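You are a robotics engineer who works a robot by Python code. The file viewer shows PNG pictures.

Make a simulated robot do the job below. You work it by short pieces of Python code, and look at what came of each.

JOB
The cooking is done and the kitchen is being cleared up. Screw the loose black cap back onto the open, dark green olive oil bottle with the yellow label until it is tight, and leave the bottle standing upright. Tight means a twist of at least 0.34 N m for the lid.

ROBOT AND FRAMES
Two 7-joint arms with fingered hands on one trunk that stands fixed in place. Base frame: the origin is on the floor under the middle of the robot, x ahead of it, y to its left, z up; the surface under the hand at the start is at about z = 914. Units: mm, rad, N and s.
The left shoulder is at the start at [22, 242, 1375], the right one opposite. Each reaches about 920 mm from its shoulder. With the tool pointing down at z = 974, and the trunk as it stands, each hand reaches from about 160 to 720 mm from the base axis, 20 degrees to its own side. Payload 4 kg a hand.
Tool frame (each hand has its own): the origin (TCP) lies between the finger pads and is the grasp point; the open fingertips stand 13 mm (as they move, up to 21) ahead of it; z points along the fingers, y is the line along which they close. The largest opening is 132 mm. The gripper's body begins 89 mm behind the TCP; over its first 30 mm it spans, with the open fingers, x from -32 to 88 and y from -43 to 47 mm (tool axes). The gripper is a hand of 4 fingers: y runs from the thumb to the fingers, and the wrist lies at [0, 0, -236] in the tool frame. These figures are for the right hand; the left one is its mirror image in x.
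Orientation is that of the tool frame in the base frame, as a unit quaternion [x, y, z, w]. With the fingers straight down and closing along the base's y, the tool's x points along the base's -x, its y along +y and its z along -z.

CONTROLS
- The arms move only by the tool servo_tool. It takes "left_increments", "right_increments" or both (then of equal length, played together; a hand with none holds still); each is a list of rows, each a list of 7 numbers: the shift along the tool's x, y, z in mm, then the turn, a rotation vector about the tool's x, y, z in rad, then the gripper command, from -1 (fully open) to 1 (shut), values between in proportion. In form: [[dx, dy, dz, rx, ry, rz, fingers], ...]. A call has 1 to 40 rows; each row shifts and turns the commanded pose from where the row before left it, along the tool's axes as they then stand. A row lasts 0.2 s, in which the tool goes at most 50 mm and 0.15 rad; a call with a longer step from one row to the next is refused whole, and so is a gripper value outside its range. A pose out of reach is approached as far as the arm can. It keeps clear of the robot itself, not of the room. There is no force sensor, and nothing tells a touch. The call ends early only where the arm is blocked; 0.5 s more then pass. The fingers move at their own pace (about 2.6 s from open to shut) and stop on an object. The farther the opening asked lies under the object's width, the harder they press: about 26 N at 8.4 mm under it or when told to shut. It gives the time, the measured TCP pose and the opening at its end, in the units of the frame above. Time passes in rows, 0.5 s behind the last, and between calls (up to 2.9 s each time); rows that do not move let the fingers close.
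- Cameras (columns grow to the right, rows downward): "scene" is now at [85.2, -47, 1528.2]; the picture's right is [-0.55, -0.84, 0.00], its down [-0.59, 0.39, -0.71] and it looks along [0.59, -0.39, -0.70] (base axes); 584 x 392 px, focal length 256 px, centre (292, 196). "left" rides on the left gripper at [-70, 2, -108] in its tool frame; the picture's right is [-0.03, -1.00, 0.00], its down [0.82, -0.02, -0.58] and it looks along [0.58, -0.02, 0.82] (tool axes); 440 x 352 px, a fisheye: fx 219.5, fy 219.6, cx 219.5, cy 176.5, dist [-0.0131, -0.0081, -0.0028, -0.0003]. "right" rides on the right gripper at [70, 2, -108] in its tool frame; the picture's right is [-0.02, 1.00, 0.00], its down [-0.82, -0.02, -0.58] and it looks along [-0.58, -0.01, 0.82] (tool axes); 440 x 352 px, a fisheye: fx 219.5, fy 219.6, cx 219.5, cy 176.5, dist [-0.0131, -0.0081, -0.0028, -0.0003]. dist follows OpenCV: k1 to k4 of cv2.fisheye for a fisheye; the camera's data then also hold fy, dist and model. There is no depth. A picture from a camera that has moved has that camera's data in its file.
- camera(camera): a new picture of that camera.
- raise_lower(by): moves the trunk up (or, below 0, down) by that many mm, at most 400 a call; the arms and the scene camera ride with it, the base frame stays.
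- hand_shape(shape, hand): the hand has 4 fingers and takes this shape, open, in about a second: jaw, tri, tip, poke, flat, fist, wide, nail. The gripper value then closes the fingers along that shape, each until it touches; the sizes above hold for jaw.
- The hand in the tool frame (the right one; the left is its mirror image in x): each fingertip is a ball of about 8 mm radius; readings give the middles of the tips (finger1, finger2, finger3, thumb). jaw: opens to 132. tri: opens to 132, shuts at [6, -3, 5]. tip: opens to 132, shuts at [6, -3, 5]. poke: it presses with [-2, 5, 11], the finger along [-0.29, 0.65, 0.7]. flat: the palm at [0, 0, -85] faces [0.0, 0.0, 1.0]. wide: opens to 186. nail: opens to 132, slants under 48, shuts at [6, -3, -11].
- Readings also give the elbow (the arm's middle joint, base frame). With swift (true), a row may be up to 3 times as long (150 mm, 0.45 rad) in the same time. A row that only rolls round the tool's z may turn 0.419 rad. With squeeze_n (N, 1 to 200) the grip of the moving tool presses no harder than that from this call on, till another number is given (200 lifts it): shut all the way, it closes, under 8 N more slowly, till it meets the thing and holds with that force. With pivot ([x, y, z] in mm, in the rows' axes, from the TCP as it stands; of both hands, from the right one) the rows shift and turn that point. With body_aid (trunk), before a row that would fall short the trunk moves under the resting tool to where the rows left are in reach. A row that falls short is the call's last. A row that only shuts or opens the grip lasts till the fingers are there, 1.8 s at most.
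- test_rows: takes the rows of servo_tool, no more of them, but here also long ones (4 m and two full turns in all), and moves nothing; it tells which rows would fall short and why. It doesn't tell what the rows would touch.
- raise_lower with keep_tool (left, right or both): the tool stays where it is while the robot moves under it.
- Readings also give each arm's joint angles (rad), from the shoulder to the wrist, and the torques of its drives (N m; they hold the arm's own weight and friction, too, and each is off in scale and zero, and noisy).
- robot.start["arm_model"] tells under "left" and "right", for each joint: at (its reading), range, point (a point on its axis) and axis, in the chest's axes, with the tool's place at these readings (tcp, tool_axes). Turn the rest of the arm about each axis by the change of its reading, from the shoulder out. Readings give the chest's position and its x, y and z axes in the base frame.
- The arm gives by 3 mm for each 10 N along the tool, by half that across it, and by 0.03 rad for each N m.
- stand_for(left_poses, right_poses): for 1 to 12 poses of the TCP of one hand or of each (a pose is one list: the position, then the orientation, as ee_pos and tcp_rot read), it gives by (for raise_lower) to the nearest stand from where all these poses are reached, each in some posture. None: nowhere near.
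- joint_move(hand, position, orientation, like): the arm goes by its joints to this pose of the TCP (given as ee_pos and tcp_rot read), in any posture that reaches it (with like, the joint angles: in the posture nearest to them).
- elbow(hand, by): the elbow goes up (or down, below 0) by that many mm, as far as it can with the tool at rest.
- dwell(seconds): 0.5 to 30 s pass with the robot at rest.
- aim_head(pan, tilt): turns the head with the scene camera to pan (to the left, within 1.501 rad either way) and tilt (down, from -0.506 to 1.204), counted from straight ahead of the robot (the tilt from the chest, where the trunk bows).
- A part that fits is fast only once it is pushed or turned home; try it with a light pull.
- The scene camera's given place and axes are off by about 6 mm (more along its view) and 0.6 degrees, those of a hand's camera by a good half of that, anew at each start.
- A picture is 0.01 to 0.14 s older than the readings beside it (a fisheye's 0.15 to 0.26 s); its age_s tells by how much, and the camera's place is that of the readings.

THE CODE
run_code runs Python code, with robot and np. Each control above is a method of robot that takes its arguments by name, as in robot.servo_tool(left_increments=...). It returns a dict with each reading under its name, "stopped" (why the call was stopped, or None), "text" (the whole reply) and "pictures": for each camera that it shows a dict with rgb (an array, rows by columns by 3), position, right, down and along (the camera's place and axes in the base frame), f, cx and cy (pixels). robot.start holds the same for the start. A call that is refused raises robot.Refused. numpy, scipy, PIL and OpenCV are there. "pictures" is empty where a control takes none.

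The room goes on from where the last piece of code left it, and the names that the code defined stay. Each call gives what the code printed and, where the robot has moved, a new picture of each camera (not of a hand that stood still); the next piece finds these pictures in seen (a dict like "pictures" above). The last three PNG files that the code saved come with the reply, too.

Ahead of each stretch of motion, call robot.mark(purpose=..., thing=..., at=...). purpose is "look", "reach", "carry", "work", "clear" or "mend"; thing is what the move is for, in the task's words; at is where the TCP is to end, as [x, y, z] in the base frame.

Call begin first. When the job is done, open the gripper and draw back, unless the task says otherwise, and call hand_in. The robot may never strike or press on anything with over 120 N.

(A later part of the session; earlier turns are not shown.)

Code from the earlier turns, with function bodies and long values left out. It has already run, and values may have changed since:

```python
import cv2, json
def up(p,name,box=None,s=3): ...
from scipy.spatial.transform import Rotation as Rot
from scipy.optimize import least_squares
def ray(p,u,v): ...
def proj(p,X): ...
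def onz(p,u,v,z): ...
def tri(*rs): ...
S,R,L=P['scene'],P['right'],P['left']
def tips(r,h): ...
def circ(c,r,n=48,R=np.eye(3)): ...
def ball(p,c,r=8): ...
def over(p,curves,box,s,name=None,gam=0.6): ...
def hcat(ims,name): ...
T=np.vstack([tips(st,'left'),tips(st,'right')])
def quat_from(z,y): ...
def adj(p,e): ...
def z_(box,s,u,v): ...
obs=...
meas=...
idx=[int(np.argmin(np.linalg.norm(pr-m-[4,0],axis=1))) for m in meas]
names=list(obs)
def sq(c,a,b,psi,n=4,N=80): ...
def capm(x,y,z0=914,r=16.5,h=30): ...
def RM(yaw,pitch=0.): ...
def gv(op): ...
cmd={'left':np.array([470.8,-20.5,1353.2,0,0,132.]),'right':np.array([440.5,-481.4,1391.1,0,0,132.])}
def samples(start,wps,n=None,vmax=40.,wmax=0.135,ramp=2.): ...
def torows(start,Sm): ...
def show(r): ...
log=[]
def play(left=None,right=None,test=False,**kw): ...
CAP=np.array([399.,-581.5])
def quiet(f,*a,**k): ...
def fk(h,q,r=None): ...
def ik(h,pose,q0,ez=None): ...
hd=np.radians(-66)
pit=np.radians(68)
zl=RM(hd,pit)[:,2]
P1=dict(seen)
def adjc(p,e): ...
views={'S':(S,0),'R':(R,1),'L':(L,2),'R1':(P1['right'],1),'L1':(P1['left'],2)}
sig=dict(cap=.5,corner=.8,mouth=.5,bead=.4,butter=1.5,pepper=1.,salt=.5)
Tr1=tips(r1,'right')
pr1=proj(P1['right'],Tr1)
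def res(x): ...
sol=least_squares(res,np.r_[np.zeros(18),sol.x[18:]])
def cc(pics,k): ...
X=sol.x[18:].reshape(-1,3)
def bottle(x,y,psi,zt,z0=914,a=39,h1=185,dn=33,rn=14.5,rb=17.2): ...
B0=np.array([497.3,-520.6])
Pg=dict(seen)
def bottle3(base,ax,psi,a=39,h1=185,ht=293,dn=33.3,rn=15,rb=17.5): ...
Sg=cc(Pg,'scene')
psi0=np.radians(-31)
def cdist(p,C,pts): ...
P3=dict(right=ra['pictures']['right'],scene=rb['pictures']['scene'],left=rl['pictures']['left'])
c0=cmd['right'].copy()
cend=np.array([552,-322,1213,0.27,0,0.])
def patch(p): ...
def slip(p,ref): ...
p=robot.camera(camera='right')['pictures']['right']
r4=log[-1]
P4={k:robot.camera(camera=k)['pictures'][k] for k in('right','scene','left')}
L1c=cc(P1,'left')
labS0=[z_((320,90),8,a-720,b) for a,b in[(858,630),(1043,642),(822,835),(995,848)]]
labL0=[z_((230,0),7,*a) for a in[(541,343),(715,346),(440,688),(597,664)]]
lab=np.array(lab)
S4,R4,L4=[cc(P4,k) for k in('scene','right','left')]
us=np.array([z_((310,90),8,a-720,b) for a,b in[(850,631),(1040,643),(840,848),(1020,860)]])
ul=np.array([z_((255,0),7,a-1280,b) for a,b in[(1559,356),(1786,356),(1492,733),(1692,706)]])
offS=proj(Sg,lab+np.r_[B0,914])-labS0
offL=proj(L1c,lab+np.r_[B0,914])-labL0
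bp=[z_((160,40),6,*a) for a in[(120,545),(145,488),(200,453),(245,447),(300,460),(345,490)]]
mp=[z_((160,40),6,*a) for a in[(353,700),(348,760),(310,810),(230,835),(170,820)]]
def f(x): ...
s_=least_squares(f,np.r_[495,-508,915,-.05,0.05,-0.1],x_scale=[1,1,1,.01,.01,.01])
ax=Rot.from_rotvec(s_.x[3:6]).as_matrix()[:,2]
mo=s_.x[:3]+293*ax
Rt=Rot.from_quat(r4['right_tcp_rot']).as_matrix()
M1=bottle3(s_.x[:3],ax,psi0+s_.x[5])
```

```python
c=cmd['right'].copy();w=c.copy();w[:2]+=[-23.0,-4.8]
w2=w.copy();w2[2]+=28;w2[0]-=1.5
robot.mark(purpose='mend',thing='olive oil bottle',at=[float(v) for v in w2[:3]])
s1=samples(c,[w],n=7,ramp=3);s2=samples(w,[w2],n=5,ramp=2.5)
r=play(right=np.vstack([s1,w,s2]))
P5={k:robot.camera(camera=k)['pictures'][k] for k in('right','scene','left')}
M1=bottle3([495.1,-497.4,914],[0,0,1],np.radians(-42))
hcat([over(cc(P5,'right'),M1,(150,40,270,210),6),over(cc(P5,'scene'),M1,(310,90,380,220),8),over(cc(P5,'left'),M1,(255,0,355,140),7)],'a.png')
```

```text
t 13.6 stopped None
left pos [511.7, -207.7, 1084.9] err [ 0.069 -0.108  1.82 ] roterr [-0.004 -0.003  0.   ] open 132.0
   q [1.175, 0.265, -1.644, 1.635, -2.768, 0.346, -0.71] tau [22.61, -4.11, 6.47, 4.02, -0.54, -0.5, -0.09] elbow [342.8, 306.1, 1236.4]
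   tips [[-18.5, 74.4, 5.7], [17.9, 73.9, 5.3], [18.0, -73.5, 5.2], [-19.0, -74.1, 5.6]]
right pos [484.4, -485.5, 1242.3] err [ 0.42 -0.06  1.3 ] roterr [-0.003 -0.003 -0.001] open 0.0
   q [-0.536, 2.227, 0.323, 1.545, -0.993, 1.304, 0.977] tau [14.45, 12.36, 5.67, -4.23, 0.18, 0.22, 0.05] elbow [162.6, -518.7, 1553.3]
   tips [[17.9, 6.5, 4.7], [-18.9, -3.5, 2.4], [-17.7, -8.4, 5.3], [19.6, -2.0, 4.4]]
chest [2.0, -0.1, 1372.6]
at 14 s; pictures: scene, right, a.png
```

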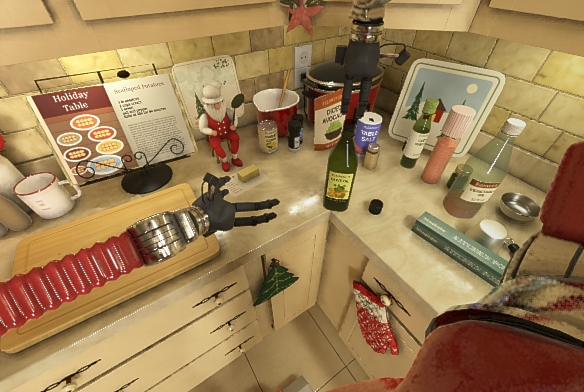

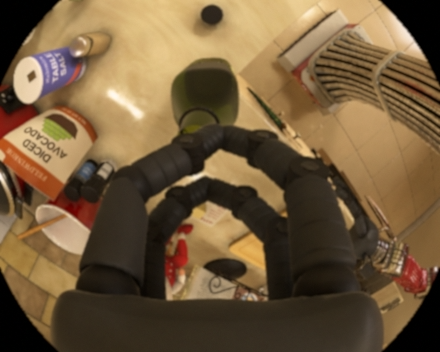

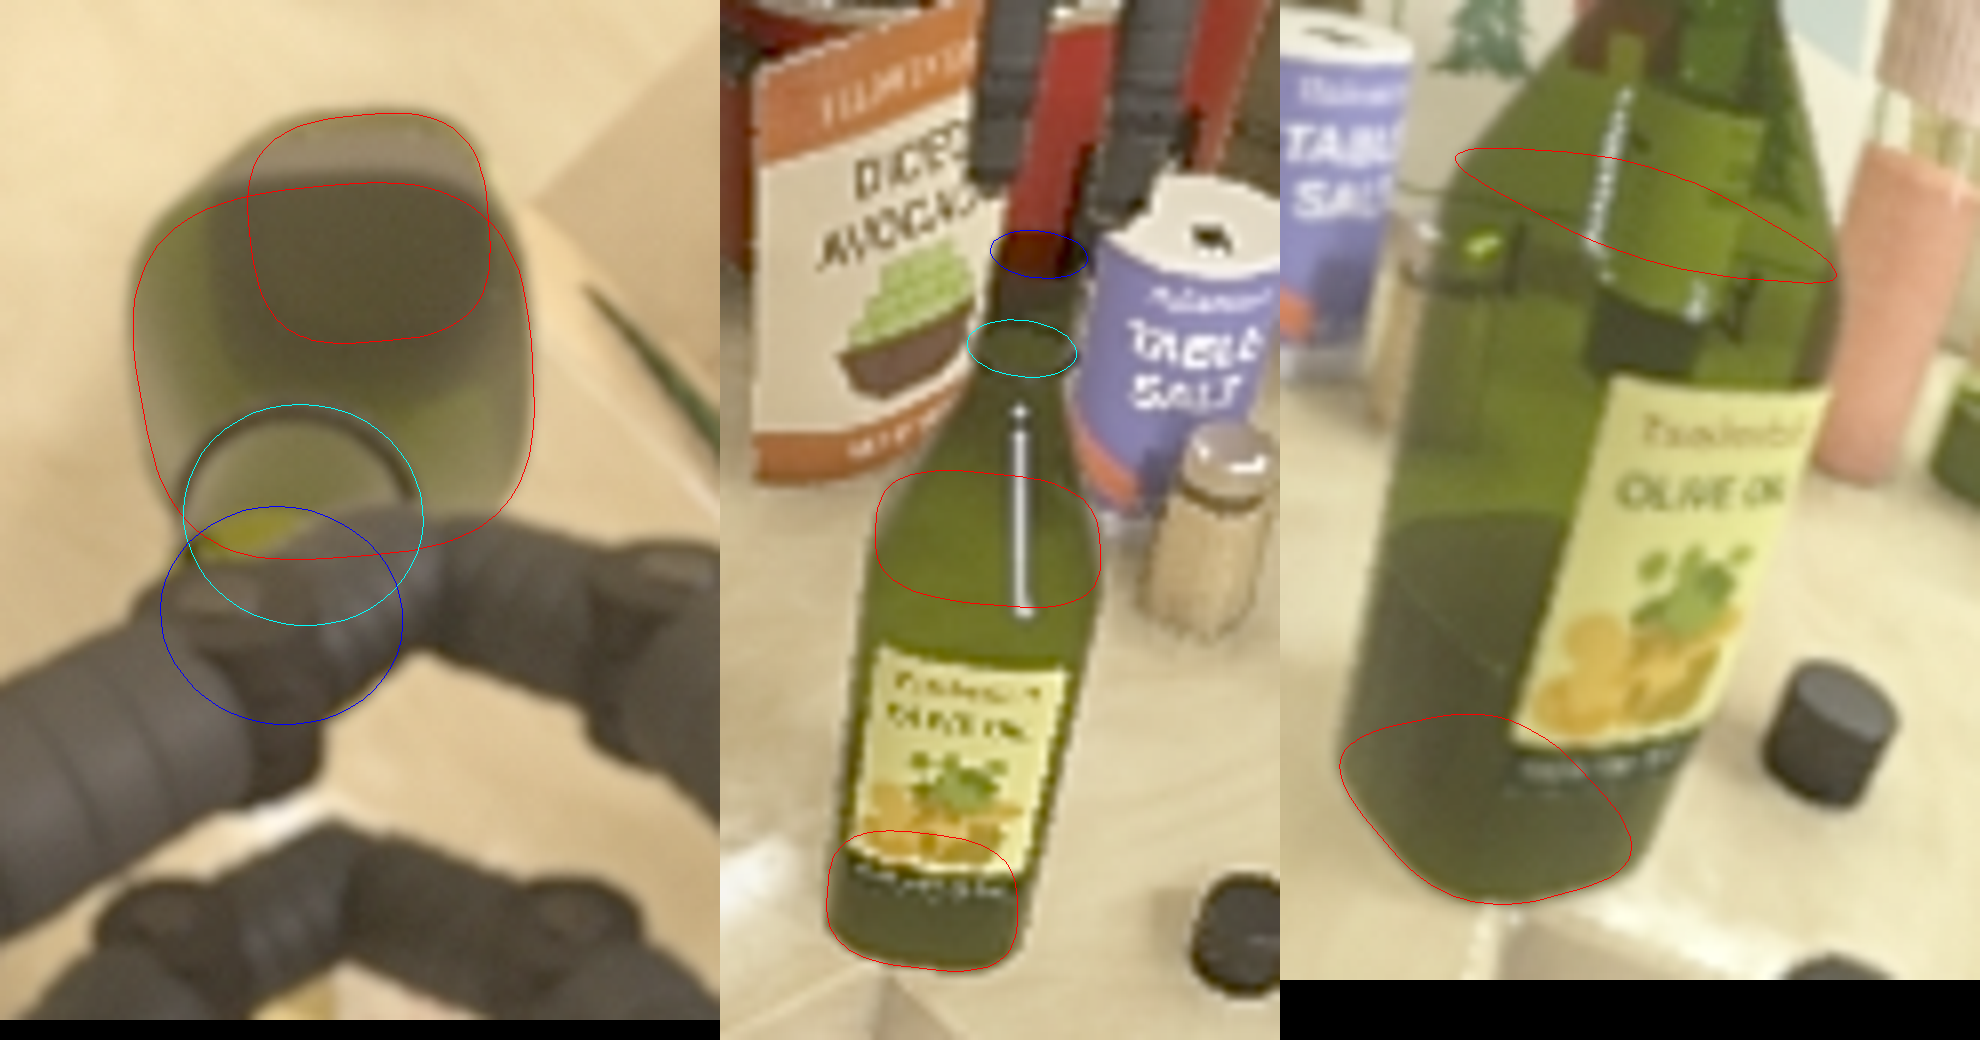

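```python
B1=np.array([495.3,-497.8]);h1=np.radians(-42)
Wp=np.array([555.,-305.])
def simq(h,q,Sm,ev=3):
    for i,s_ in enumerate(Sm):
        q,e=ik(h,s_,q)
        if i%ev==0 or i==len(Sm)-1: print('  ',i,s_,q,round(e,1),fk(h,q)[2][3])
    return q
for up_ in(1,0):
  for p_ in(70,60):
    pr_=np.radians(p_)*(-1 if up_ else 1);y1=h1+(np.pi if up_ else 0)
    zr=RM(y1,pr_)[:,2];RG=np.r_[B1,1035];RP=RG-115*zr
    c=cmd['right']
    wps=[[455,-460,1250,c[3]+(y1-c[3])*.3,pr_*.25,60],[410,-420,1200,c[3]+(y1-c[3])*.7,pr_*.65,120],[*RP,y1,pr_,132]]
    a=samples(c,wps);b=samples(a[-1],[[*RG,y1,pr_,132]])
    y2=y1+np.radians(66)
    cc_=samples(b[-1],[[*B1,1055,y1,pr_,132],[*Wp,1055,y2,pr_,132],[*Wp,1035,y2,pr_,132]])
    print('up',up_,p_,len(a),len(b),len(cc_),RP)
    allr=np.vstack([a,b,cc_])
    t=quiet(play,right=allr[:40],test=True);print(t['text'].split('\n')[0])
    simq('right',np.array(log[-1]['right_joint angles']),allr,6)
```

```text
up 1 70 18 5 12 [ 414.992 -425.491 1074.332]
right hand would fall short: row 17, 18, 22, 26, 27, 28, 29, 30, 31, 32, 33, 34 (row 17: joint 1, 2 at its end (1 is at the shoulder); short by 7.0 mm and 0.017 rad; another posture of the arm reaches the last pose; with body_aid the robot looks for a place from which the rows are in reach)
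   0 [ 482.443 -484.098 1242.41     0.802   -0.016    3.698] [-0.557  2.238  0.329  1.539 -0.994  1.306  0.955] 0.0 [ 167.209 -514.083 1551.808]
   6 [ 443.012 -449.38  1246.379    1.42    -0.413   76.919] [-0.513  2.409  0.321  1.852 -1.257  1.363  0.746] 0.0 [ 180.789 -471.665 1595.051]
   12 [ 410.049 -420.054 1182.864    2.026   -0.883  123.906] [-0.66   2.566  0.27   2.378 -2.004  1.364  1.116] 0.0 [ 231.079 -428.166 1593.875]
   18 [ 421.685 -431.516 1071.055    2.409   -1.222  132.   ] [-1.152  2.566  0.116  2.362 -2.813  1.682  1.38 ] 19.4 [ 307.255 -432.07  1467.239]
   24 [ 498.471 -487.558 1055.       2.47    -1.222  132.   ] [-1.152  2.566  0.065  2.086 -2.862  1.41   1.315] 16.4 [ 306.531 -433.384 1466.763]
   30 [ 538.489 -358.321 1055.       3.242   -1.222  132.   ] [-1.152  1.735  0.691  2.106 -2.862  0.477 -0.167] 98.4 [ 101.736 -588.154 1384.925]
   34 [ 555.    -305.    1035.       3.56    -1.222  132.   ] [-1.152  1.836  0.629  1.995 -2.862  0.145 -0.285] 102.3 [ 132.266 -579.061 1396.983]
up 1 60 17 5 12 [ 421.288 -431.159 1092.5  ]
right hand would fall short: row 25, 26, 27, 28, 29, 30, 31, 32, 33 (row 25: joint 2, 5 at its end (1 is at the shoulder); short by 23.0 mm and 0.122 rad; another posture of the arm reaches the last pose; with body_aid the robot looks for a place from which the rows are in reach)
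   0 [ 482.367 -484.032 1242.482    0.803   -0.014    3.89 ] [-0.556  2.237  0.329  1.54  -0.994  1.306  0.953] 0.0 [ 166.821 -514.394 1551.649]
   6 [ 439.86  -446.58  1244.418    1.455   -0.376   80.83 ] [-0.494  2.375  0.324  1.873 -1.261  1.35   0.714] 0.0 [ 172.656 -480.751 1591.092]
   12 [ 410.715 -420.839 1170.459    2.1     -0.81   126.384] [-0.631  2.504  0.229  2.392 -2.065  1.284  1.037] 0.0 [ 217.293 -447.327 1589.496]
   18 [ 445.959 -453.373 1073.333    2.409   -1.047  132.   ] [-1.045  2.517  0.085  2.293 -2.779  1.416  1.279] 0.0 [ 287.088 -447.223 1492.013]
   24 [ 505.141 -466.019 1055.       2.598   -1.047  132.   ] [-1.061  2.566  0.055  2.107 -2.862  1.185  1.212] 20.2 [ 296.974 -433.648 1492.113]
   30 [ 545.159 -336.781 1055.       3.371   -1.047  132.   ] [-1.152  1.88   0.631  2.06  -2.862  0.435 -0.118] 55.2 [ 145.871 -573.833 1402.978]
   33 [ 555.    -305.    1035.       3.56    -1.047  132.   ] [-1.152  1.963  0.586  1.979 -2.862  0.234 -0.178] 64.6 [ 169.955 -562.791 1412.64 ]
up 0 70 17 5 12 [ 414.992 -425.491 1074.332]
right hand would fall short: row 11, 12, 13, 14, 15, 16, 17 (row 11: joint 4, 7 at its end (1 is at the shoulder); short by 4.0 mm and 0.035 rad; another posture of the arm reaches the last pose; with body_aid the robot looks for a place from which the rows are in reach)
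   0 [ 482.324 -483.994 1242.507    0.747    0.017    3.975] [-0.537  2.218  0.32   1.551 -0.989  1.287  1.003] 0.0 [ 160.911 -518.673 1549.759]
   6 [ 439.017 -445.831 1244.097    0.137    0.446   81.891] [ 0.103  2.062 -0.177  2.1   -1.318  0.852  1.909] 0.0 [  36.036 -556.901 1539.909]
   12 [ 410.265 -420.291 1165.468   -0.454    0.951  126.561] [ 2.353  1.713 -2.566  2.513 -2.71   1.298  3.002] 30.5 [  15.752 -594.973 1333.994]
   18 [ 441.762 -449.594 1061.222   -0.733    1.222  132.   ] [ 2.267  1.857 -2.566  2.412 -2.862  1.218  3.002] 137.2 [ -26.564 -586.558 1302.706]
   24 [ 505.141 -466.019 1055.      -0.543    1.222  132.   ] [ 2.209  1.701 -2.566  2.225 -2.862  0.935  3.002] 124.7 [  13.017 -595.326 1337.587]
   30 [ 545.159 -336.781 1055.       0.229    1.222  132.   ] [-0.104  0.343  0.201  2.015 -2.406  0.764  1.224] 0.0 [  14.958 -367.4   1043.502]
   33 [ 555.    -305.    1035.       0.419    1.222  132.   ] [-0.063  0.444  0.105  1.895 -2.131  0.716  1.01 ] 0.0 [  29.76  -397.253 1056.357]
up 0 60 16 5 12 [ 421.288 -431.159 1092.5  ]
right hand would fall short: row 12, 13, 14, 15, 16 (row 12: joint 4, 7 at its end (1 is at the shoulder); short by 17.0 mm and 0.122 rad; another posture of the arm reaches the last pose; with body_aid the robot looks for a place from which the rows are in reach)
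   0 [ 482.237 -483.918 1242.59     0.745    0.016    4.196] [-0.538  2.22   0.32   1.551 -0.989  1.287  1.005] 0.0 [ 161.159 -518.376 1550.031]
   6 [ 435.301 -442.528 1241.309    0.1      0.407   86.343] [ 0.057  2.093 -0.143  2.103 -1.305  0.865  1.961] 0.0 [  43.354 -551.162 1549.694]
   12 [ 412.115 -422.305 1150.459   -0.532    0.878  128.974] [ 0.013  1.296 -0.2    2.513 -2.752  1.581  3.002] 9.0 [  52.307 -581.265 1274.252]
   18 [ 470.629 -475.586 1054.167   -0.733    1.047  132.   ] [ 0.197  1.191 -0.447  2.164 -2.862  1.46   3.002] 65.2 [  75.98  -566.024 1240.199]
   24 [ 511.811 -444.479 1055.      -0.414    1.047  132.   ] [ 0.48   1.301 -0.831  2.117 -2.862  1.132  3.002] 48.3 [  93.017 -577.242 1281.738]
   30 [ 551.829 -315.242 1055.       0.358    1.047  132.   ] [ 0.056  0.23   0.27   1.999 -2.411  1.162  1.082] 0.0 [  68.041 -331.168 1035.17 ]
   32 [ 555.    -305.    1035.       0.419    1.047  132.   ] [ 0.053  0.238  0.25   1.936 -2.348  1.126  0.999] 0.0 [  67.031 -333.221 1035.574]
at 14 s; pictures: scene
```

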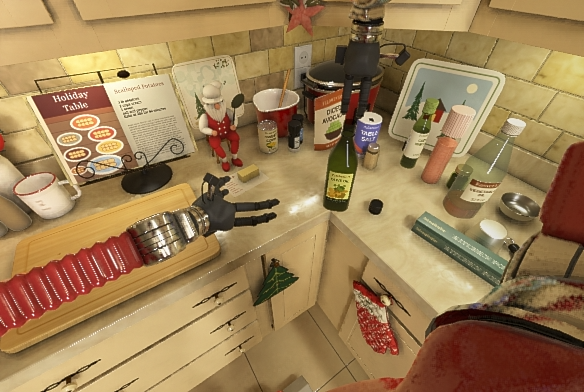

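```python
for p_ in(70,62,55):
    pr_=np.radians(p_);y1=h1+np.pi/2
    zr=RM(y1,pr_)[:,2];hv=np.array([np.cos(y1),np.sin(y1),0]);RG=np.r_[B1,1040]
    c=cmd['right']
    wps=[[*(np.r_[B1,1250]-45*hv),y1,pr_*.3,80],[*(np.r_[B1,1190]-62*hv),y1,pr_*.7,132],[*(RG-62*zr),y1,pr_,132]]
    a=samples(c,wps);b=samples(a[-1],[[*RG,y1,pr_,132]])
    y2=np.radians(24)
    cc_=samples(b[-1],[[*B1,1060,y1,pr_,132],[*Wp,1060,y2,pr_,132],[*Wp,1040,y2,pr_,132]])
    d=samples(cc_[-1],[[*(np.r_[Wp,1040]-90*RM(y2,pr_)[:,2]),y2,pr_,132]])
    print(p_,len(a),len(b),len(cc_),a[-1])
    allr=np.vstack([a,b,cc_,d])
    t=quiet(play,right=allr[:40],test=True);print(t['text'].split('\n')[0])
    simq('right',np.array(log[-1]['right_joint angles']),allr,5)
Sx=cc(P5,'scene')
print('veg top',tri(ray(Sx,1548/3,372/3),ray(cc(P1,'left'),432,20)))
for z in(1150,1200,1250):print(z,onz(Sx,1548/3,372/3,z),onz(Sx,1392/3,335/3,z))
```

```text
70 12 4 9 [ 456.316 -541.096 1061.205    0.838    1.222  132.   ]
every row is in reach
   0 [ 481.967 -490.799 1243.164    0.782    0.032    8.465] [-0.531  2.197  0.322  1.541 -0.996  1.292  0.95 ] 0.0 [ 156.722 -523.373 1545.491]
   5 [ 456.619 -541.171 1225.522    0.838    0.652  118.994] [ 0.204  1.764 -0.304  1.548 -0.811  1.112  0.49 ] 0.0 [  38.822 -591.351 1439.092]
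   10 [ 455.894 -541.564 1070.936    0.838    1.202  132.   ] [ 0.3    1.491 -0.879  1.253  0.012  1.024 -0.468] 0.0 [  55.325 -593.112 1331.744]
   15 [ 495.3   -497.8   1040.       0.838    1.222  132.   ] [ 0.385  1.348 -0.887  1.24  -0.102  0.929 -0.418] 0.0 [  77.008 -582.161 1288.823]
   20 [ 530.259 -384.899 1060.       0.592    1.222  132.   ] [ 0.268  1.373 -0.784  1.76   0.116  0.234 -0.521] 0.0 [  66.092 -584.936 1293.543]
   25 [ 548.562 -307.867 1042.565    0.419    1.222  132.   ] [ 0.171  1.134 -0.641  1.927  0.02  -0.211 -0.545] 0.0 [  73.103 -555.158 1215.77 ]
   29 [ 477.739 -339.399 1070.782    0.419    1.222  132.   ] [-0.42   1.243 -0.103  2.121 -0.082 -0.165 -0.431] 0.0 [   1.015 -576.253 1256.538]
62 11 4 9 [ 458.67  -538.482 1069.107    0.838    1.082  132.   ]
every row is in reach
   0 [ 481.725 -491.45  1243.402    0.783    0.032    9.485] [-0.53   2.196  0.321  1.54  -0.996  1.293  0.948] 0.0 [ 156.42  -523.581 1545.388]
   5 [ 454.94  -542.823 1211.83     0.838    0.651  126.766] [-0.194  1.438  0.417  1.55  -1.197  1.372  0.66 ] 0.0 [  42.165 -594.674 1336.275]
   10 [ 458.67  -538.482 1069.107    0.838    1.082  132.   ] [-0.113  0.985  0.352  1.323 -1.133  1.294  0.191] 0.0 [  27.881 -543.14  1187.081]
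   15 [ 495.3   -497.8   1048.637    0.838    1.082  132.   ] [ 0.008  0.932  0.21   1.339 -1.205  1.213  0.233] 0.0 [  51.873 -530.216 1170.045]
   20 [ 540.478 -351.898 1060.       0.521    1.082  132.   ] [-0.054  0.782  0.062  1.889 -1.903  0.769  1.087] 0.0 [  37.093 -493.091 1124.785]
   25 [ 530.802 -315.774 1054.084    0.419    1.082  132.   ] [-0.088  0.637  0.061  2.024 -2.235  0.813  1.32 ] 0.0 [  25.398 -454.266 1090.852]
   28 [ 482.405 -337.321 1082.252    0.419    1.082  132.   ] [-0.264  0.694  0.229  2.172 -2.147  0.833  1.331] 0.0 [ -21.046 -474.14  1110.106]
55 10 4 9 [ 461.317 -535.542 1075.562    0.838    0.96   132.   ]
every row is in reach
   0 [ 481.415 -492.283 1243.698    0.784    0.032   10.788] [-0.528  2.194  0.321  1.539 -0.997  1.294  0.945] 0.0 [ 155.924 -523.942 1545.183]
   5 [ 453.827 -543.864 1192.085    0.838    0.663  131.941] [-0.217  1.403  0.416  1.551 -1.212  1.349  0.634] 0.0 [  38.586 -593.277 1324.016]
   10 [ 465.565 -530.825 1071.117    0.838    0.96   132.   ] [-0.121  1.07   0.279  1.397 -1.181  1.229  0.296] 0.0 [  30.185 -556.838 1211.022]
   15 [ 499.603 -483.904 1060.       0.808    0.96   132.   ] [-0.021  1.027  0.146  1.478 -1.277  1.116  0.421] 0.0 [  46.993 -547.505 1195.919]
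   20 [ 550.697 -318.896 1060.       0.449    0.96   132.   ] [ 0.069  0.776 -0.078  1.966 -2.209  0.902  1.438] 0.0 [  68.022 -488.493 1124.075]
   25 [ 510.1   -324.991 1074.415    0.419    0.96   132.   ] [-0.085  0.804  0.042  2.116 -2.238  0.923  1.518] 0.0 [  29.779 -498.068 1129.498]
   27 [ 487.65  -334.986 1091.622    0.419    0.96   132.   ] [-0.176  0.839  0.143  2.188 -2.191  0.936  1.527] 0.0 [   9.04  -508.661 1141.166]
veg top (array([ 221.629, -696.415, 1252.576]), [np.float64(13.317684070068152), np.float64(13.317684070068752)])
1150 [ 290.707 -979.649 1150.   ] [ 418.135 -923.345 1150.   ]
1200 [ 263.533 -855.746 1200.   ] [ 373.936 -806.964 1200.   ]
1250 [ 236.359 -731.842 1250.   ] [ 329.736 -690.584 1250.   ]
at 14 s; pictures: scene
```

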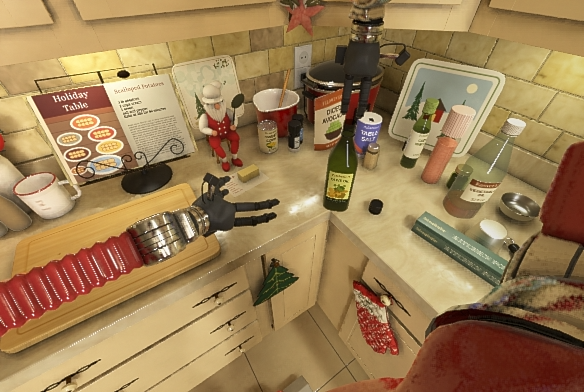

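```python
for W_ in([565,-330],[570,-341],[560,-345]):
    sl2=samples(cmd['left'],[np.r_[W_,1042,hd,pit,132]+np.r_[6*zl,0,0,0]])
    print(W_,quiet(play,left=sl2,test=True)['text'].split('\n')[0]); simq('left',np.array(log[-1]['left_joint angles']),sl2,20)
def handpts(op,h='right'):
    pts=[]
    for sx in(-1,1):
        for sy in(-1,1):
            yt=op/2+8
            for a,b in zip([(yt,5),(yt+20*(1-op/132),-15),(55+20*op/132,-50)],[(yt+20*(1-op/132),-15),(55+20*op/132,-50),(38,-89)]):
                for t in np.linspace(0,1,5): pts.append([18*sx,sy*(a[0]+t*(b[0]-a[0])),a[1]+t*(b[1]-a[1]),10])
    for x in np.linspace(-32,32,5):
        for y in np.linspace(-45,45,5):
            for z in(-87,-120,-150): pts.append([x,y,z,2])
    for x in(50,70): pts.append([x,0,-108,20])
    for z in(-180,-210,-240):pts.append([0,0,z,55])
    pts=np.array(pts,float)
    if h=='left':pts[:,0]*=-1
    return pts
def world(s,op,h='right'):
    p=handpts(op,h);return p[:,:3]@RM(s[3],s[4]).T+s[:3],p[:,3]
def dbottle(X,B,psi):
    d=(X[:,:2]-B)@Rot.from_euler('z',psi).as_matrix()[:2,:2];z=X[:,2]
    r3=(abs(d)**3).sum(1)**(1/3);rr=np.interp(z,[914,1099,1170,1207],[39.5,39.5,17.5,17.5])
    dr=np.where(z<1130,r3,np.hypot(*d.T))-rr
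    return np.where(z>1207,np.hypot(np.maximum(dr,0),z-1207),dr)
def dcyl(X,c,r,top):
    dr=np.hypot(*(X[:,:2]-c).T)-r
    return np.where(X[:,2]>top,np.hypot(np.maximum(dr,0),X[:,2]-top),dr)
pr_=np.radians(65);y1=h1+np.pi/2
zr=RM(y1,pr_)[:,2];hv=np.array([np.cos(y1),np.sin(y1),0]);RG=np.r_[B1,1038]
c=cmd['right']
wps=[[*(np.r_[B1,1250]-48*hv),y1,pr_*.3,132],[*(np.r_[B1,1185]-66*hv),y1,pr_*.72,132],[*(RG-62*zr),y1,pr_,132]]
a=samples(c,wps,n=15);a[:,5]=132
for i,s_ in enumerate(a):
    op=min(132,51*0.2*(i+.5));X_,rad=world(s_,op)
    print(i,s_,round(op),'bottle',round((dbottle(X_,B1,h1)-rad).min()),'cap',round((dcyl(X_,CAP,18,948)-rad).min()),'veg',round((dcyl(X_,[265,-855],48,1200)-rad).min()))
X_,rad=world(np.r_[RG,y1,pr_],132);print((dbottle(X_,B1,h1)-rad).min(),(dcyl(X_,CAP,18,948)-rad).min())
```

```text
[565, -330] every row is in reach
   0 [ 515.108 -215.56  1080.372   -1.152    1.187  132.   ] [ 1.169  0.236 -1.653  1.582 -2.765  0.322 -0.714] 0.0 [ 342.593  294.88  1234.113]
   5 [ 567.263 -335.082 1039.752   -1.152    1.187  132.   ] [ 1.216 -0.225 -1.842  0.877 -2.621  0.035 -0.675] 0.0 [ 334.656  134.211 1248.555]
[570, -341] every row is in reach
   0 [ 515.421 -216.248 1080.372   -1.152    1.187  132.   ] [ 1.17   0.234 -1.653  1.58  -2.764  0.321 -0.714] 0.0 [ 342.765  294.131 1234.228]
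   5 [ 572.263 -346.082 1039.752   -1.152    1.187  132.   ] [ 1.235 -0.285 -1.902  0.785 -2.589 -0.012 -0.637] 0.0 [ 329.836  114.697 1255.02 ]
[560, -345] every row is in reach
   0 [ 514.796 -216.498 1080.372   -1.152    1.187  132.   ] [ 1.169  0.233 -1.652  1.581 -2.766  0.323 -0.713] 0.0 [ 342.598  294.086 1233.835]
   5 [ 562.263 -350.082 1039.752   -1.152    1.187  132.   ] [ 1.212 -0.272 -1.853  0.829 -2.613  0.032 -0.67 ] 0.0 [ 328.98   118.746 1248.788]
0 [ 482.223 -489.814 1242.722    0.78     0.023  132.   ] 5 bottle 21 cap 292 veg 321
1 [ 477.125 -502.576 1246.542    0.799    0.092  132.   ] 15 bottle 26 cap 292 veg 302
2 [ 470.919 -517.768 1249.164    0.821    0.186  132.   ] 26 bottle 31 cap 289 veg 277
3 [ 465.729 -529.172 1249.951    0.835    0.28   132.   ] 36 bottle 37 cap 287 veg 255
4 [ 461.893 -535.145 1249.439    0.838    0.376  132.   ] 46 bottle 42 cap 284 veg 237
5 [ 458.538 -539.177 1243.147    0.838    0.471  132.   ] 56 bottle 42 cap 276 veg 219
6 [ 455.525 -542.484 1231.493    0.838    0.567  132.   ] 66 bottle 41 cap 263 veg 201
7 [ 453.065 -545.    1215.884    0.838    0.663  132.   ] 77 bottle 40 cap 246 veg 185
8 [ 451.466 -546.543 1197.354    0.838    0.758  132.   ] 87 bottle 43 cap 228 veg 173
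9 [ 451.198 -546.78  1176.249    0.838    0.854  132.   ] 97 bottle 48 cap 207 veg 137
10 [ 451.95  -545.945 1148.782    0.838    0.945  132.   ] 107 bottle 49 cap 181 veg 99
11 [ 453.352 -544.388 1120.514    0.838    1.018  132.   ] 117 bottle 36 cap 156 veg 73
12 [ 455.278 -542.249 1092.315    0.838    1.08   132.   ] 128 bottle 31 cap 121 veg 60
13 [ 457.048 -540.283 1071.221    0.838    1.121  132.   ] 132 bottle 30 cap 95 veg 58
14 [ 457.701 -539.558 1064.202    0.838    1.134  132.   ] 132 bottle 29 cap 87 veg 58
20.987825275598738 52.20122717543006
at 14 s; pictures: scene
```

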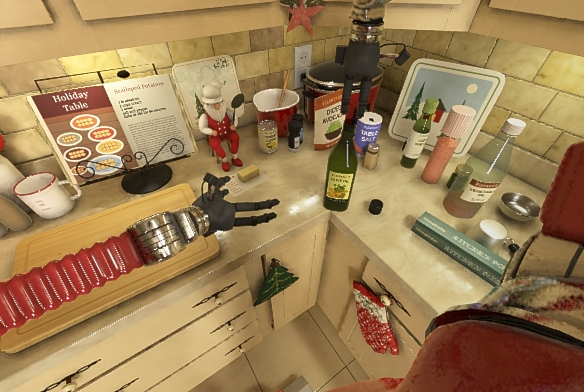

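```python
t=quiet(play,right=a,test=True);print(t['text'].split('\n')[0])
if 'fall short' not in t['text']:
    robot.mark(purpose='mend',thing='olive oil bottle',at=[float(v) for v in RG])
    r=play(right=a)
    P6={k:robot.camera(camera=k)['pictures'][k] for k in('right','scene','left')}
    M1=bottle3([*B1,914],[0,0,1],h1)
    over(cc(P6,'right'),M1,None,3,'a.png')
```

```text
every row is in reach
t 16.9 stopped None
left pos [511.7, -207.7, 1085.0] err [ 0.069 -0.108  1.92 ] roterr [-0.004 -0.003  0.   ] open 132.0
   q [1.175, 0.265, -1.644, 1.635, -2.77, 0.346, -0.71] tau [22.67, -4.58, 6.81, 3.76, -0.49, -0.57, -0.14] elbow [342.8, 306.1, 1236.4]
   tips [[-18.5, 74.4, 5.7], [17.9, 73.9, 5.3], [18.0, -73.5, 5.2], [-19.0, -74.1, 5.6]]
right pos [457.4, -539.0, 1065.6] err [-0.301  0.558  1.398] roterr [-0.003 -0.002  0.   ] open 131.7
   q [-0.056, 0.874, 0.456, 1.302, -1.234, 1.4, 0.188] tau [8.02, 17.85, 5.53, 5.37, 1.03, -0.11, 0.09] elbow [36.9, -523.7, 1158.9]
   tips [[18.4, 74.2, 5.4], [-17.7, 73.3, 5.9], [-18.1, -73.3, 4.4], [17.8, -74.2, 5.0]]
chest [1.8, -0.2, 1372.8]
at 17 s; pictures: scene, right, a.png
```

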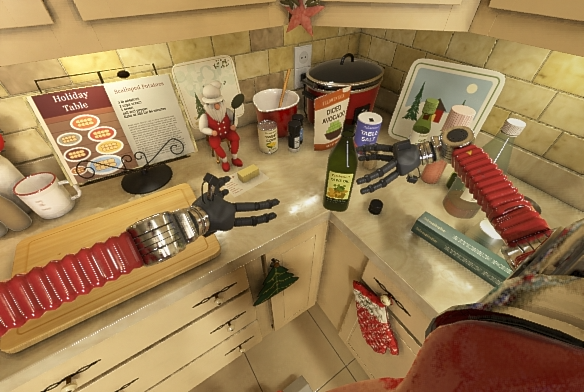

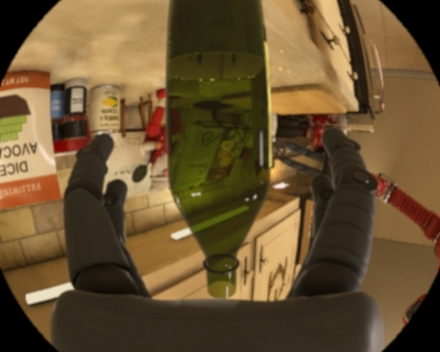

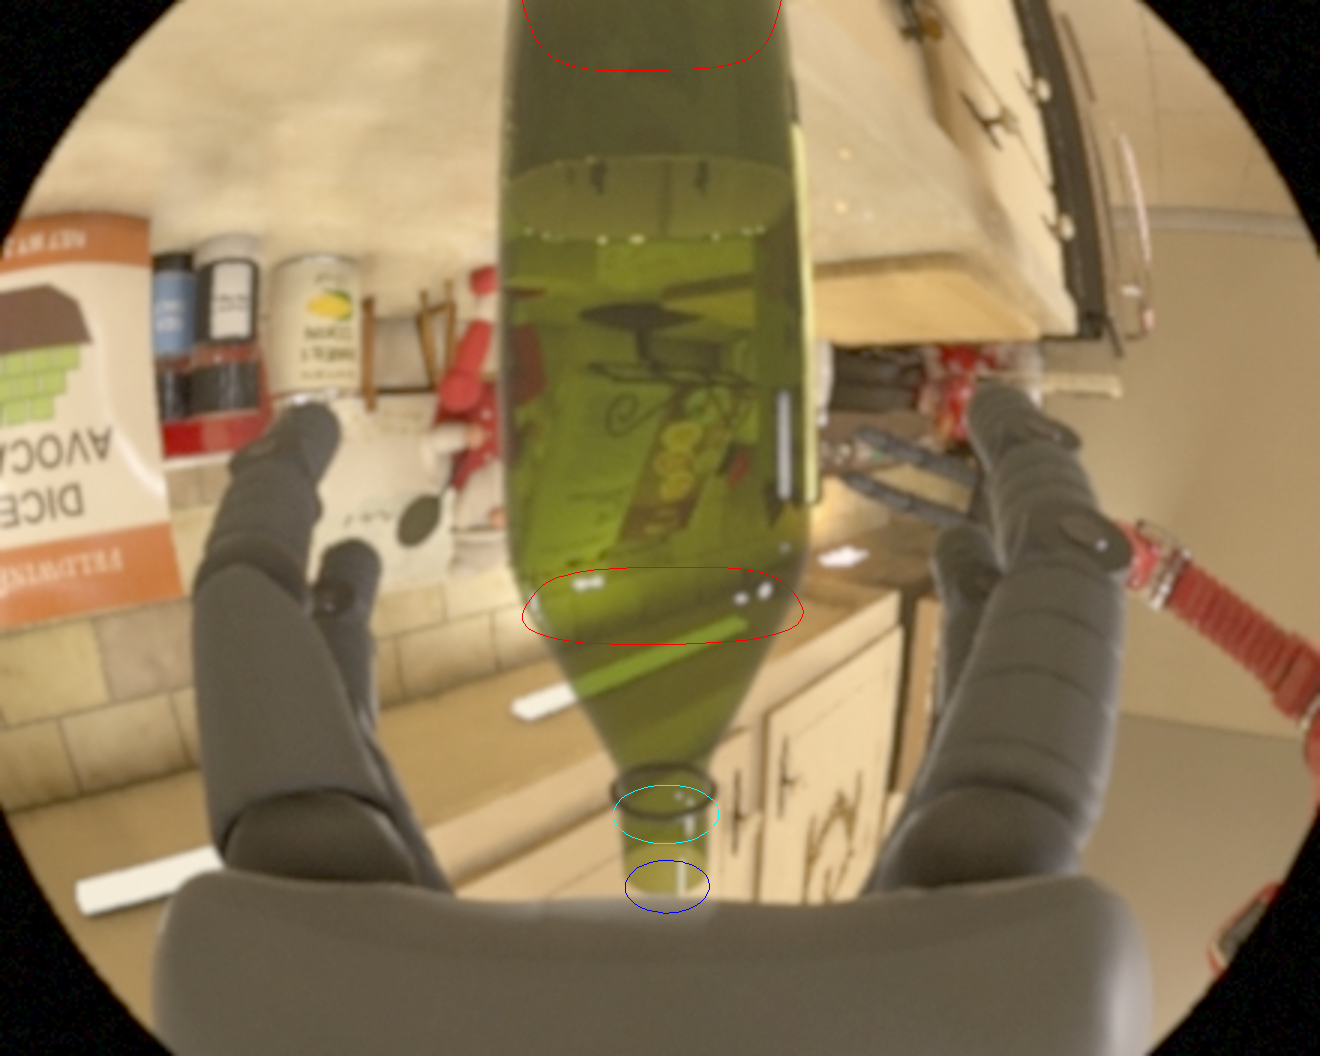

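```python
hcat([over(P6['right'],[],(195,240,250,305),12,gam=.8),over(P6['scene'],[],(330,110,370,160),16,gam=.5),over(P5['right'],[],(170,95,230,145),10,gam=.8)],'a.png')
```

```text
at 17 s; pictures: a.png
```

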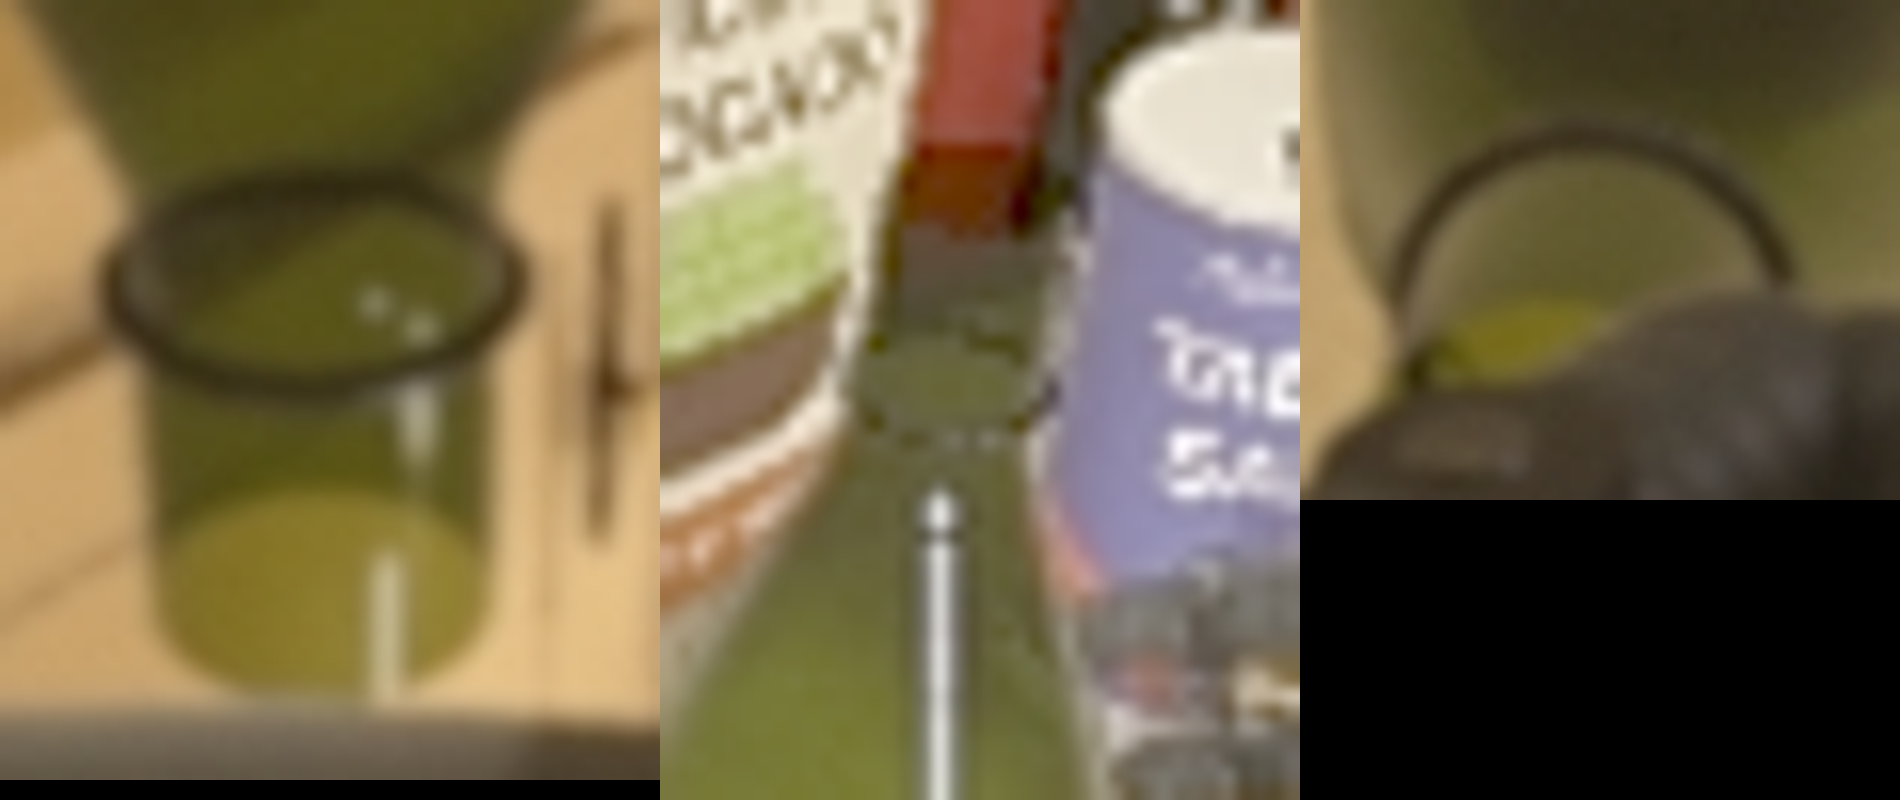

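```python
def zz(box,s,pts,ox=0): return [z_(box,s,u-ox,v) for u,v in pts]
# (picture, cam index, bottle index, kind, points, sigma)
CO=[(R,1,0,'b',zz((140,30),8,[(362,755),(527,757),(440,681),(443,833)]),.4),
(R,1,0,'m',zz((140,30),8,[(343,825),(508,828),(425,897),(425,747)]),.5),
(P1['right'],1,0,'b',zz((185,95),12,[(145,350),(588,335),(365,137),(368,538)]),.4),
(P1['right'],1,0,'m',zz((185,95),12,[(130,520),(596,515),(365,312),(365,742)]),.5),
(Pg['right'],1,2,'b',zz((140,80),6,[(452,312),(455,563),(602,455)]),.5),
(Pg['right'],1,2,'m',zz((140,80),6,[(452,482),(455,746),(610,590),(297,600)]),.6),
(P5['right'],1,1,'b',zz((170,95),10,[(1402,300),(1440,205),(1520,150),(1590,137),(1680,158),(1750,215),(1783,275)],1300),.6),
(P5['right'],1,1,'m',zz((170,95),10,[(1565,303),(1470,322)],1300),.6),
(P6['right'],1,1,'b',zz((195,240),12,[(115,290),(517,280),(315,183),(318,390)]),.4),
(P6['right'],1,1,'m',zz((195,240),12,[(325,487),(157,600),(492,590),(325,706)]),.5),
(P6['scene'],0,1,'b',zz((330,110),16,[(852,380),(1050,392),(945,435),(955,335)],660),.6),
(P6['scene'],0,1,'m',zz((330,110),16,[(985,145)],660),.6),
]
def sdist(p,c,r,pts):
    out=[]
    uv=proj(p,circ(c,r,721));cen=uv[:-1].mean(0)
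    for q in pts:
        d=np.linalg.norm(uv-q,axis=1);i=int(np.argmin(d[:-1]));t=uv[i+1]-uv[i-1 if i else -2];n=np.array([t[1],-t[0]]);n/=np.linalg.norm(n)
        if n@(uv[i]-cen)<0:n=-n
        out.append(n@(q-uv[i]))
    return np.array(out)
nm=['cap','corner','butter','pepper','salt']
def res2(x,verbose=False):
    C={c:adjc(p,x[6*i:6*i+6]) for c,(p,i) in views.items()}
    X=x[18:33].reshape(-1,3);Bs=x[33:39].reshape(3,2);zb,rb_,zm,rm=x[39:43];r=[]
    for n,Xi in zip(nm,X):
        for c,uv in obs[n].items(): r+=list((proj(C[c],Xi)[0]-uv)/(sig[n]*1.3))
    r+=list((proj(C['S'],np.r_[Bs[0],zb])[0]-obs['bead']['S'])/.6)+list((proj(C['S'],np.r_[Bs[0],zm])[0]-obs['mouth']['S'])/.8)
    for p,ci,bi,k,pts,sg in CO:
        d=sdist(adjc(p,x[6*ci:6*ci+6]),np.r_[Bs[bi],zb if k=='b' else zm],rb_ if k=='b' else rm,pts)
        if verbose:print(bi,k,d)
        r+=list(d/sg)
    for i,m in zip(idx,meas): r+=list((proj(C['S'],T[i])[0]-m)/1.5)
    r+=list(((proj(C['R1'],Tr1)-pr1-[-0.9,0.6])/1.5).ravel())
    r+=list(x[:3]/4)+list(x[3:6]/0.008)
    for o in(6,12): r+=list(x[o:o+3]/2.2)+list(x[o+3:o+6]/0.005)
    r+=[(X[1,2]-914)/2]+list((Bs[0]-Bs[2])/1.5)
    return np.array(r)
x0=np.r_[sol.x[:18],np.array([X[names.index(n)] for n in nm]).ravel(),B0,B1,B0,1170,16.7,1203,15]
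s2_=least_squares(res2,x0,x_scale=np.r_[[1,1,1,.003,.003,.003]*3,np.ones(25)],diff_step=None,jac='3-point')
print(s2_.cost);print(s2_.x[:18].reshape(3,6));print(s2_.x[18:33].reshape(-1,3));print(s2_.x[33:]);res2(s2_.x,True)
print(np.sqrt(np.diag(np.linalg.inv(s2_.jac.T@s2_.jac)))[33:])
```

```text
38.59568830856942
[[ 2.409 -1.414  5.939 -0.002  0.007 -0.001]
 [-1.139  0.233 -3.874 -0.002  0.009  0.004]
 [ 1.846 -0.881  0.724  0.001  0.002 -0.003]]
[[ 398.784 -579.439  932.381]
 [ 480.918 -462.263  914.468]
 [ 769.233 -315.689  928.887]
 [ 573.789 -729.274 1000.654]
 [ 635.494 -759.717 1073.204]]
[ 498.946 -519.374  497.761 -496.979  501.011 -518.255 1168.939   17.136 1204.033   15.544]
0 b [ 0.041 -0.399 -0.599  0.2  ]
0 m [ 0.368 -0.567 -0.282  0.005]
0 b [ 0.062  0.473 -0.157  0.014]
0 m [-0.262  0.224  0.352  0.527]
2 b [-0.049 -0.049  0.392]
2 m [ 0.467  0.547 -0.691 -0.164]
1 b [0.707 0.507 0.228 0.191 0.063 0.029 0.387]
1 m [ 0.007 -0.19 ]
1 b [-0.343 -0.216 -0.041 -0.793]
1 m [ 0.708 -0.594 -0.228  0.024]
1 b [-1.334  0.46  -0.552 -0.004]
1 m [-0.07]
[0.402 0.437 0.408 0.473 0.444 0.453 0.731 0.124 0.773 0.134]
at 17 s; pictures: none, as the robot has not moved
```

```python
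E=dict(scene=s2_.x[:6],right=s2_.x[6:12],left=s2_.x[12:18])
B0=s2_.x[33:35].copy();B1=s2_.x[35:37].copy();ZB,RB,ZM,RN=s2_.x[39:43]
def bottle3(base,ax,psi,a=39,h1=172,ht=290,dn=35,rn=15.5,rb=17.1):
    ax=np.array(ax,float);ax/=np.linalg.norm(ax)
    v=np.cross([0,0,1],ax);Rm=Rot.from_rotvec(v).as_matrix();base=np.array(base,float)
    f=lambda c:c@Rm.T+base
    return [f(sq([0,0,2],a,a,psi,3)),f(sq([0,0,h1],a,a,psi,3)),(f(circ([0,0,ht-dn],rb)),'cyan'),(f(circ([0,0,ht],rn)),'blue')]
RG=np.r_[B1,1036]-2.5*hv
robot.mark(purpose='reach',thing='olive oil bottle',at=[float(v) for v in RG])
b=samples(cmd['right'],[[*RG,y1,pr_,104]],vmax=20,ramp=2)
g=b[-1].copy();g[5]=0
r=play(right=np.vstack([b,g,g]))
P7={k:robot.camera(camera=k)['pictures'][k] for k in('right','scene','left')}
M1=bottle3([*B1,914],[0,0,1],h1)
hcat([over(cc(P7,'right'),M1,(100,0,340,300),3),over(cc(P7,'scene'),M1,(310,100,400,220),8),over(cc(P7,'left'),M1,(245,0,355,140),6)],'a.png')
```

```text
t 20.5 stopped None
left pos [511.7, -207.7, 1084.9] err [ 0.069 -0.108  1.82 ] roterr [-0.004 -0.003  0.   ] open 132.0
   q [1.175, 0.265, -1.644, 1.634, -2.77, 0.346, -0.71] tau [22.46, -3.96, 6.89, 3.77, -0.53, -0.54, -0.03] elbow [342.8, 306.1, 1236.4]
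   tips [[-18.5, 74.4, 5.7], [17.9, 73.9, 5.3], [18.0, -73.5, 5.2], [-19.0, -74.1, 5.6]]
right pos [496.9, -498.9, 1037.9] err [ 0.811 -0.063  1.9  ] roterr [-0.005 -0.001 -0.006] open 74.7
   q [0.045, 0.819, 0.312, 1.3, -1.297, 1.307, 0.202] tau [9.33, 17.31, 4.99, 5.59, 1.05, -0.06, 0.05] elbow [61.7, -507.6, 1139.4]
   tips [[18.3, 47.8, 6.5], [-17.5, 46.8, 4.8], [-18.5, -44.6, 5.5], [17.9, -43.8, 5.2]]
chest [1.9, -0.1, 1372.8]
at 20 s; pictures: scene, right
```

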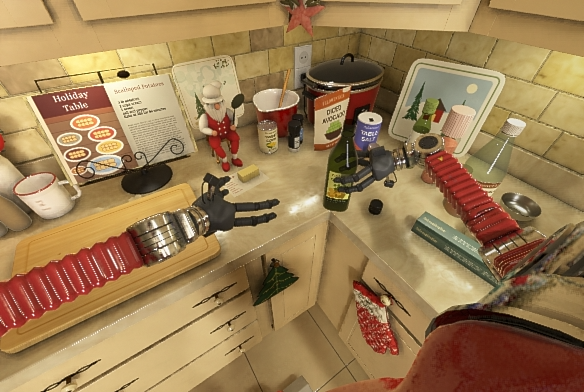

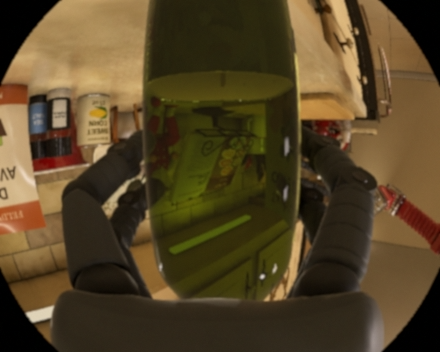

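```python
Wp=np.array([565.,-330.]);y2=np.radians(24)
hv2=np.array([np.cos(y2),np.sin(y2),0])
RW=np.r_[Wp,1036]-2.5*hv2
robot.mark(purpose='carry',thing='olive oil bottle',at=[float(v) for v in RW])
c=cmd['right'].copy();w=c.copy();w[2]+=18
r=play(right=samples(c,[w],n=4,ramp=2))
P8={k:robot.camera(camera=k)['pictures'][k] for k in('right','scene','left')}
hcat([over(P7['right'],[],(100,0,340,310),3),over(P8['right'],[],(100,0,340,310),3),over(cc(P8,'left'),bottle3([*B1,914+15],[0,0,1],h1),(245,0,355,140),6)],'a.png')
```

```text
t 21.6 stopped None
left pos [511.7, -207.4, 1084.9] err [0.069 0.192 1.82 ] roterr [-0.    -0.001  0.003] open 132.0
   q [1.175, 0.265, -1.644, 1.635, -2.77, 0.346, -0.71] tau [22.84, -4.02, 6.93, 3.61, -0.47, -0.57, -0.01] elbow [342.8, 306.1, 1236.4]
   tips [[-18.5, 74.4, 5.7], [17.9, 73.9, 5.3], [18.0, -73.5, 5.2], [-19.0, -74.1, 5.6]]
right pos [497.2, -498.9, 1054.9] err [ 1.111 -0.063  0.9  ] roterr [-0.002  0.001 -0.001] open 74.6
   q [0.033, 0.838, 0.328, 1.339, -1.285, 1.309, 0.244] tau [13.16, 18.94, 7.59, 6.97, 2.74, -0.5, 0.06] elbow [58.3, -510.5, 1143.1]
   tips [[18.3, 47.8, 6.5], [-17.5, 46.8, 4.8], [-18.5, -44.6, 5.5], [17.9, -43.8, 5.2]]
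chest [2.5, -0.6, 1372.8]
at 22 s; pictures: scene, right
```

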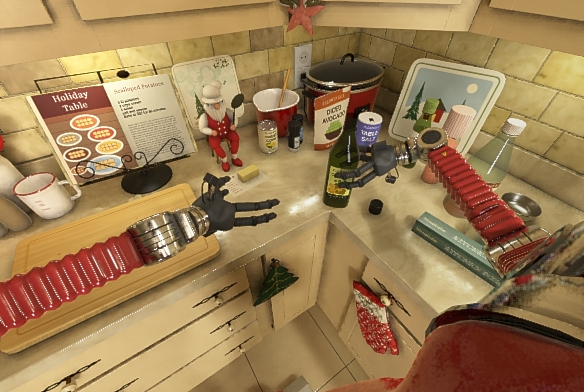

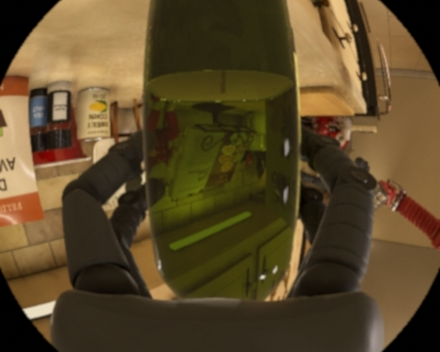

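```python
c=cmd['right'].copy()
s1=samples(c,[[*(c[:2]+0.45*(RW[:2]-c[:2])+[8,0]),1060,y1+.45*(y2-y1),pr_,0],[*RW[:2],1050,y2,pr_,0]],vmax=24,ramp=3)
s2=samples(s1[-1],[[*RW[:2],1035,y2,pr_,0]],n=4,ramp=2)
t=quiet(play,right=np.vstack([s1,s2]),test=True);print(t['text'].split('\n')[0])
if 'fall short' not in t['text']:
    r=play(right=np.vstack([s1,s2]))
    P9={k:robot.camera(camera=k)['pictures'][k] for k in('right','scene','left')}
    M1=bottle3([*Wp,914],[0,0,1],y2)
    hcat([over(cc(P9,'scene'),M1,(230,110,350,240),6),over(cc(P9,'left'),M1,(100,0,340,250),3)],'a.png')
```

```text
every row is in reach
t 24.8 stopped None
left pos [511.3, -206.9, 1085.1] err [-0.331  0.692  2.02 ] roterr [-0.002 -0.003  0.002] open 132.0
   q [1.171, 0.265, -1.644, 1.632, -2.772, 0.344, -0.71] tau [21.98, -4.05, 6.76, 3.64, -0.56, -0.54, -0.12] elbow [343.0, 304.9, 1236.0]
   tips [[-18.5, 74.4, 5.7], [17.9, 73.9, 5.3], [18.0, -73.5, 5.2], [-19.0, -74.1, 5.6]]
right pos [562.9, -332.0, 1039.1] err [ 0.184 -0.983  4.1  ] roterr [ 0.002 -0.003 -0.   ] open 74.3
   q [-0.021, 0.56, 0.082, 1.876, -2.135, 0.773, 1.122] tau [9.59, 9.16, 4.57, 6.69, 0.6, -0.83, 0.07] elbow [44.9, -432.9, 1076.0]
   tips [[18.3, 47.8, 6.5], [-17.5, 46.8, 4.8], [-18.5, -44.6, 5.5], [17.9, -43.8, 5.2]]
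chest [3.6, 0.4, 1373.1]
at 25 s; pictures: scene, right, a.png
```

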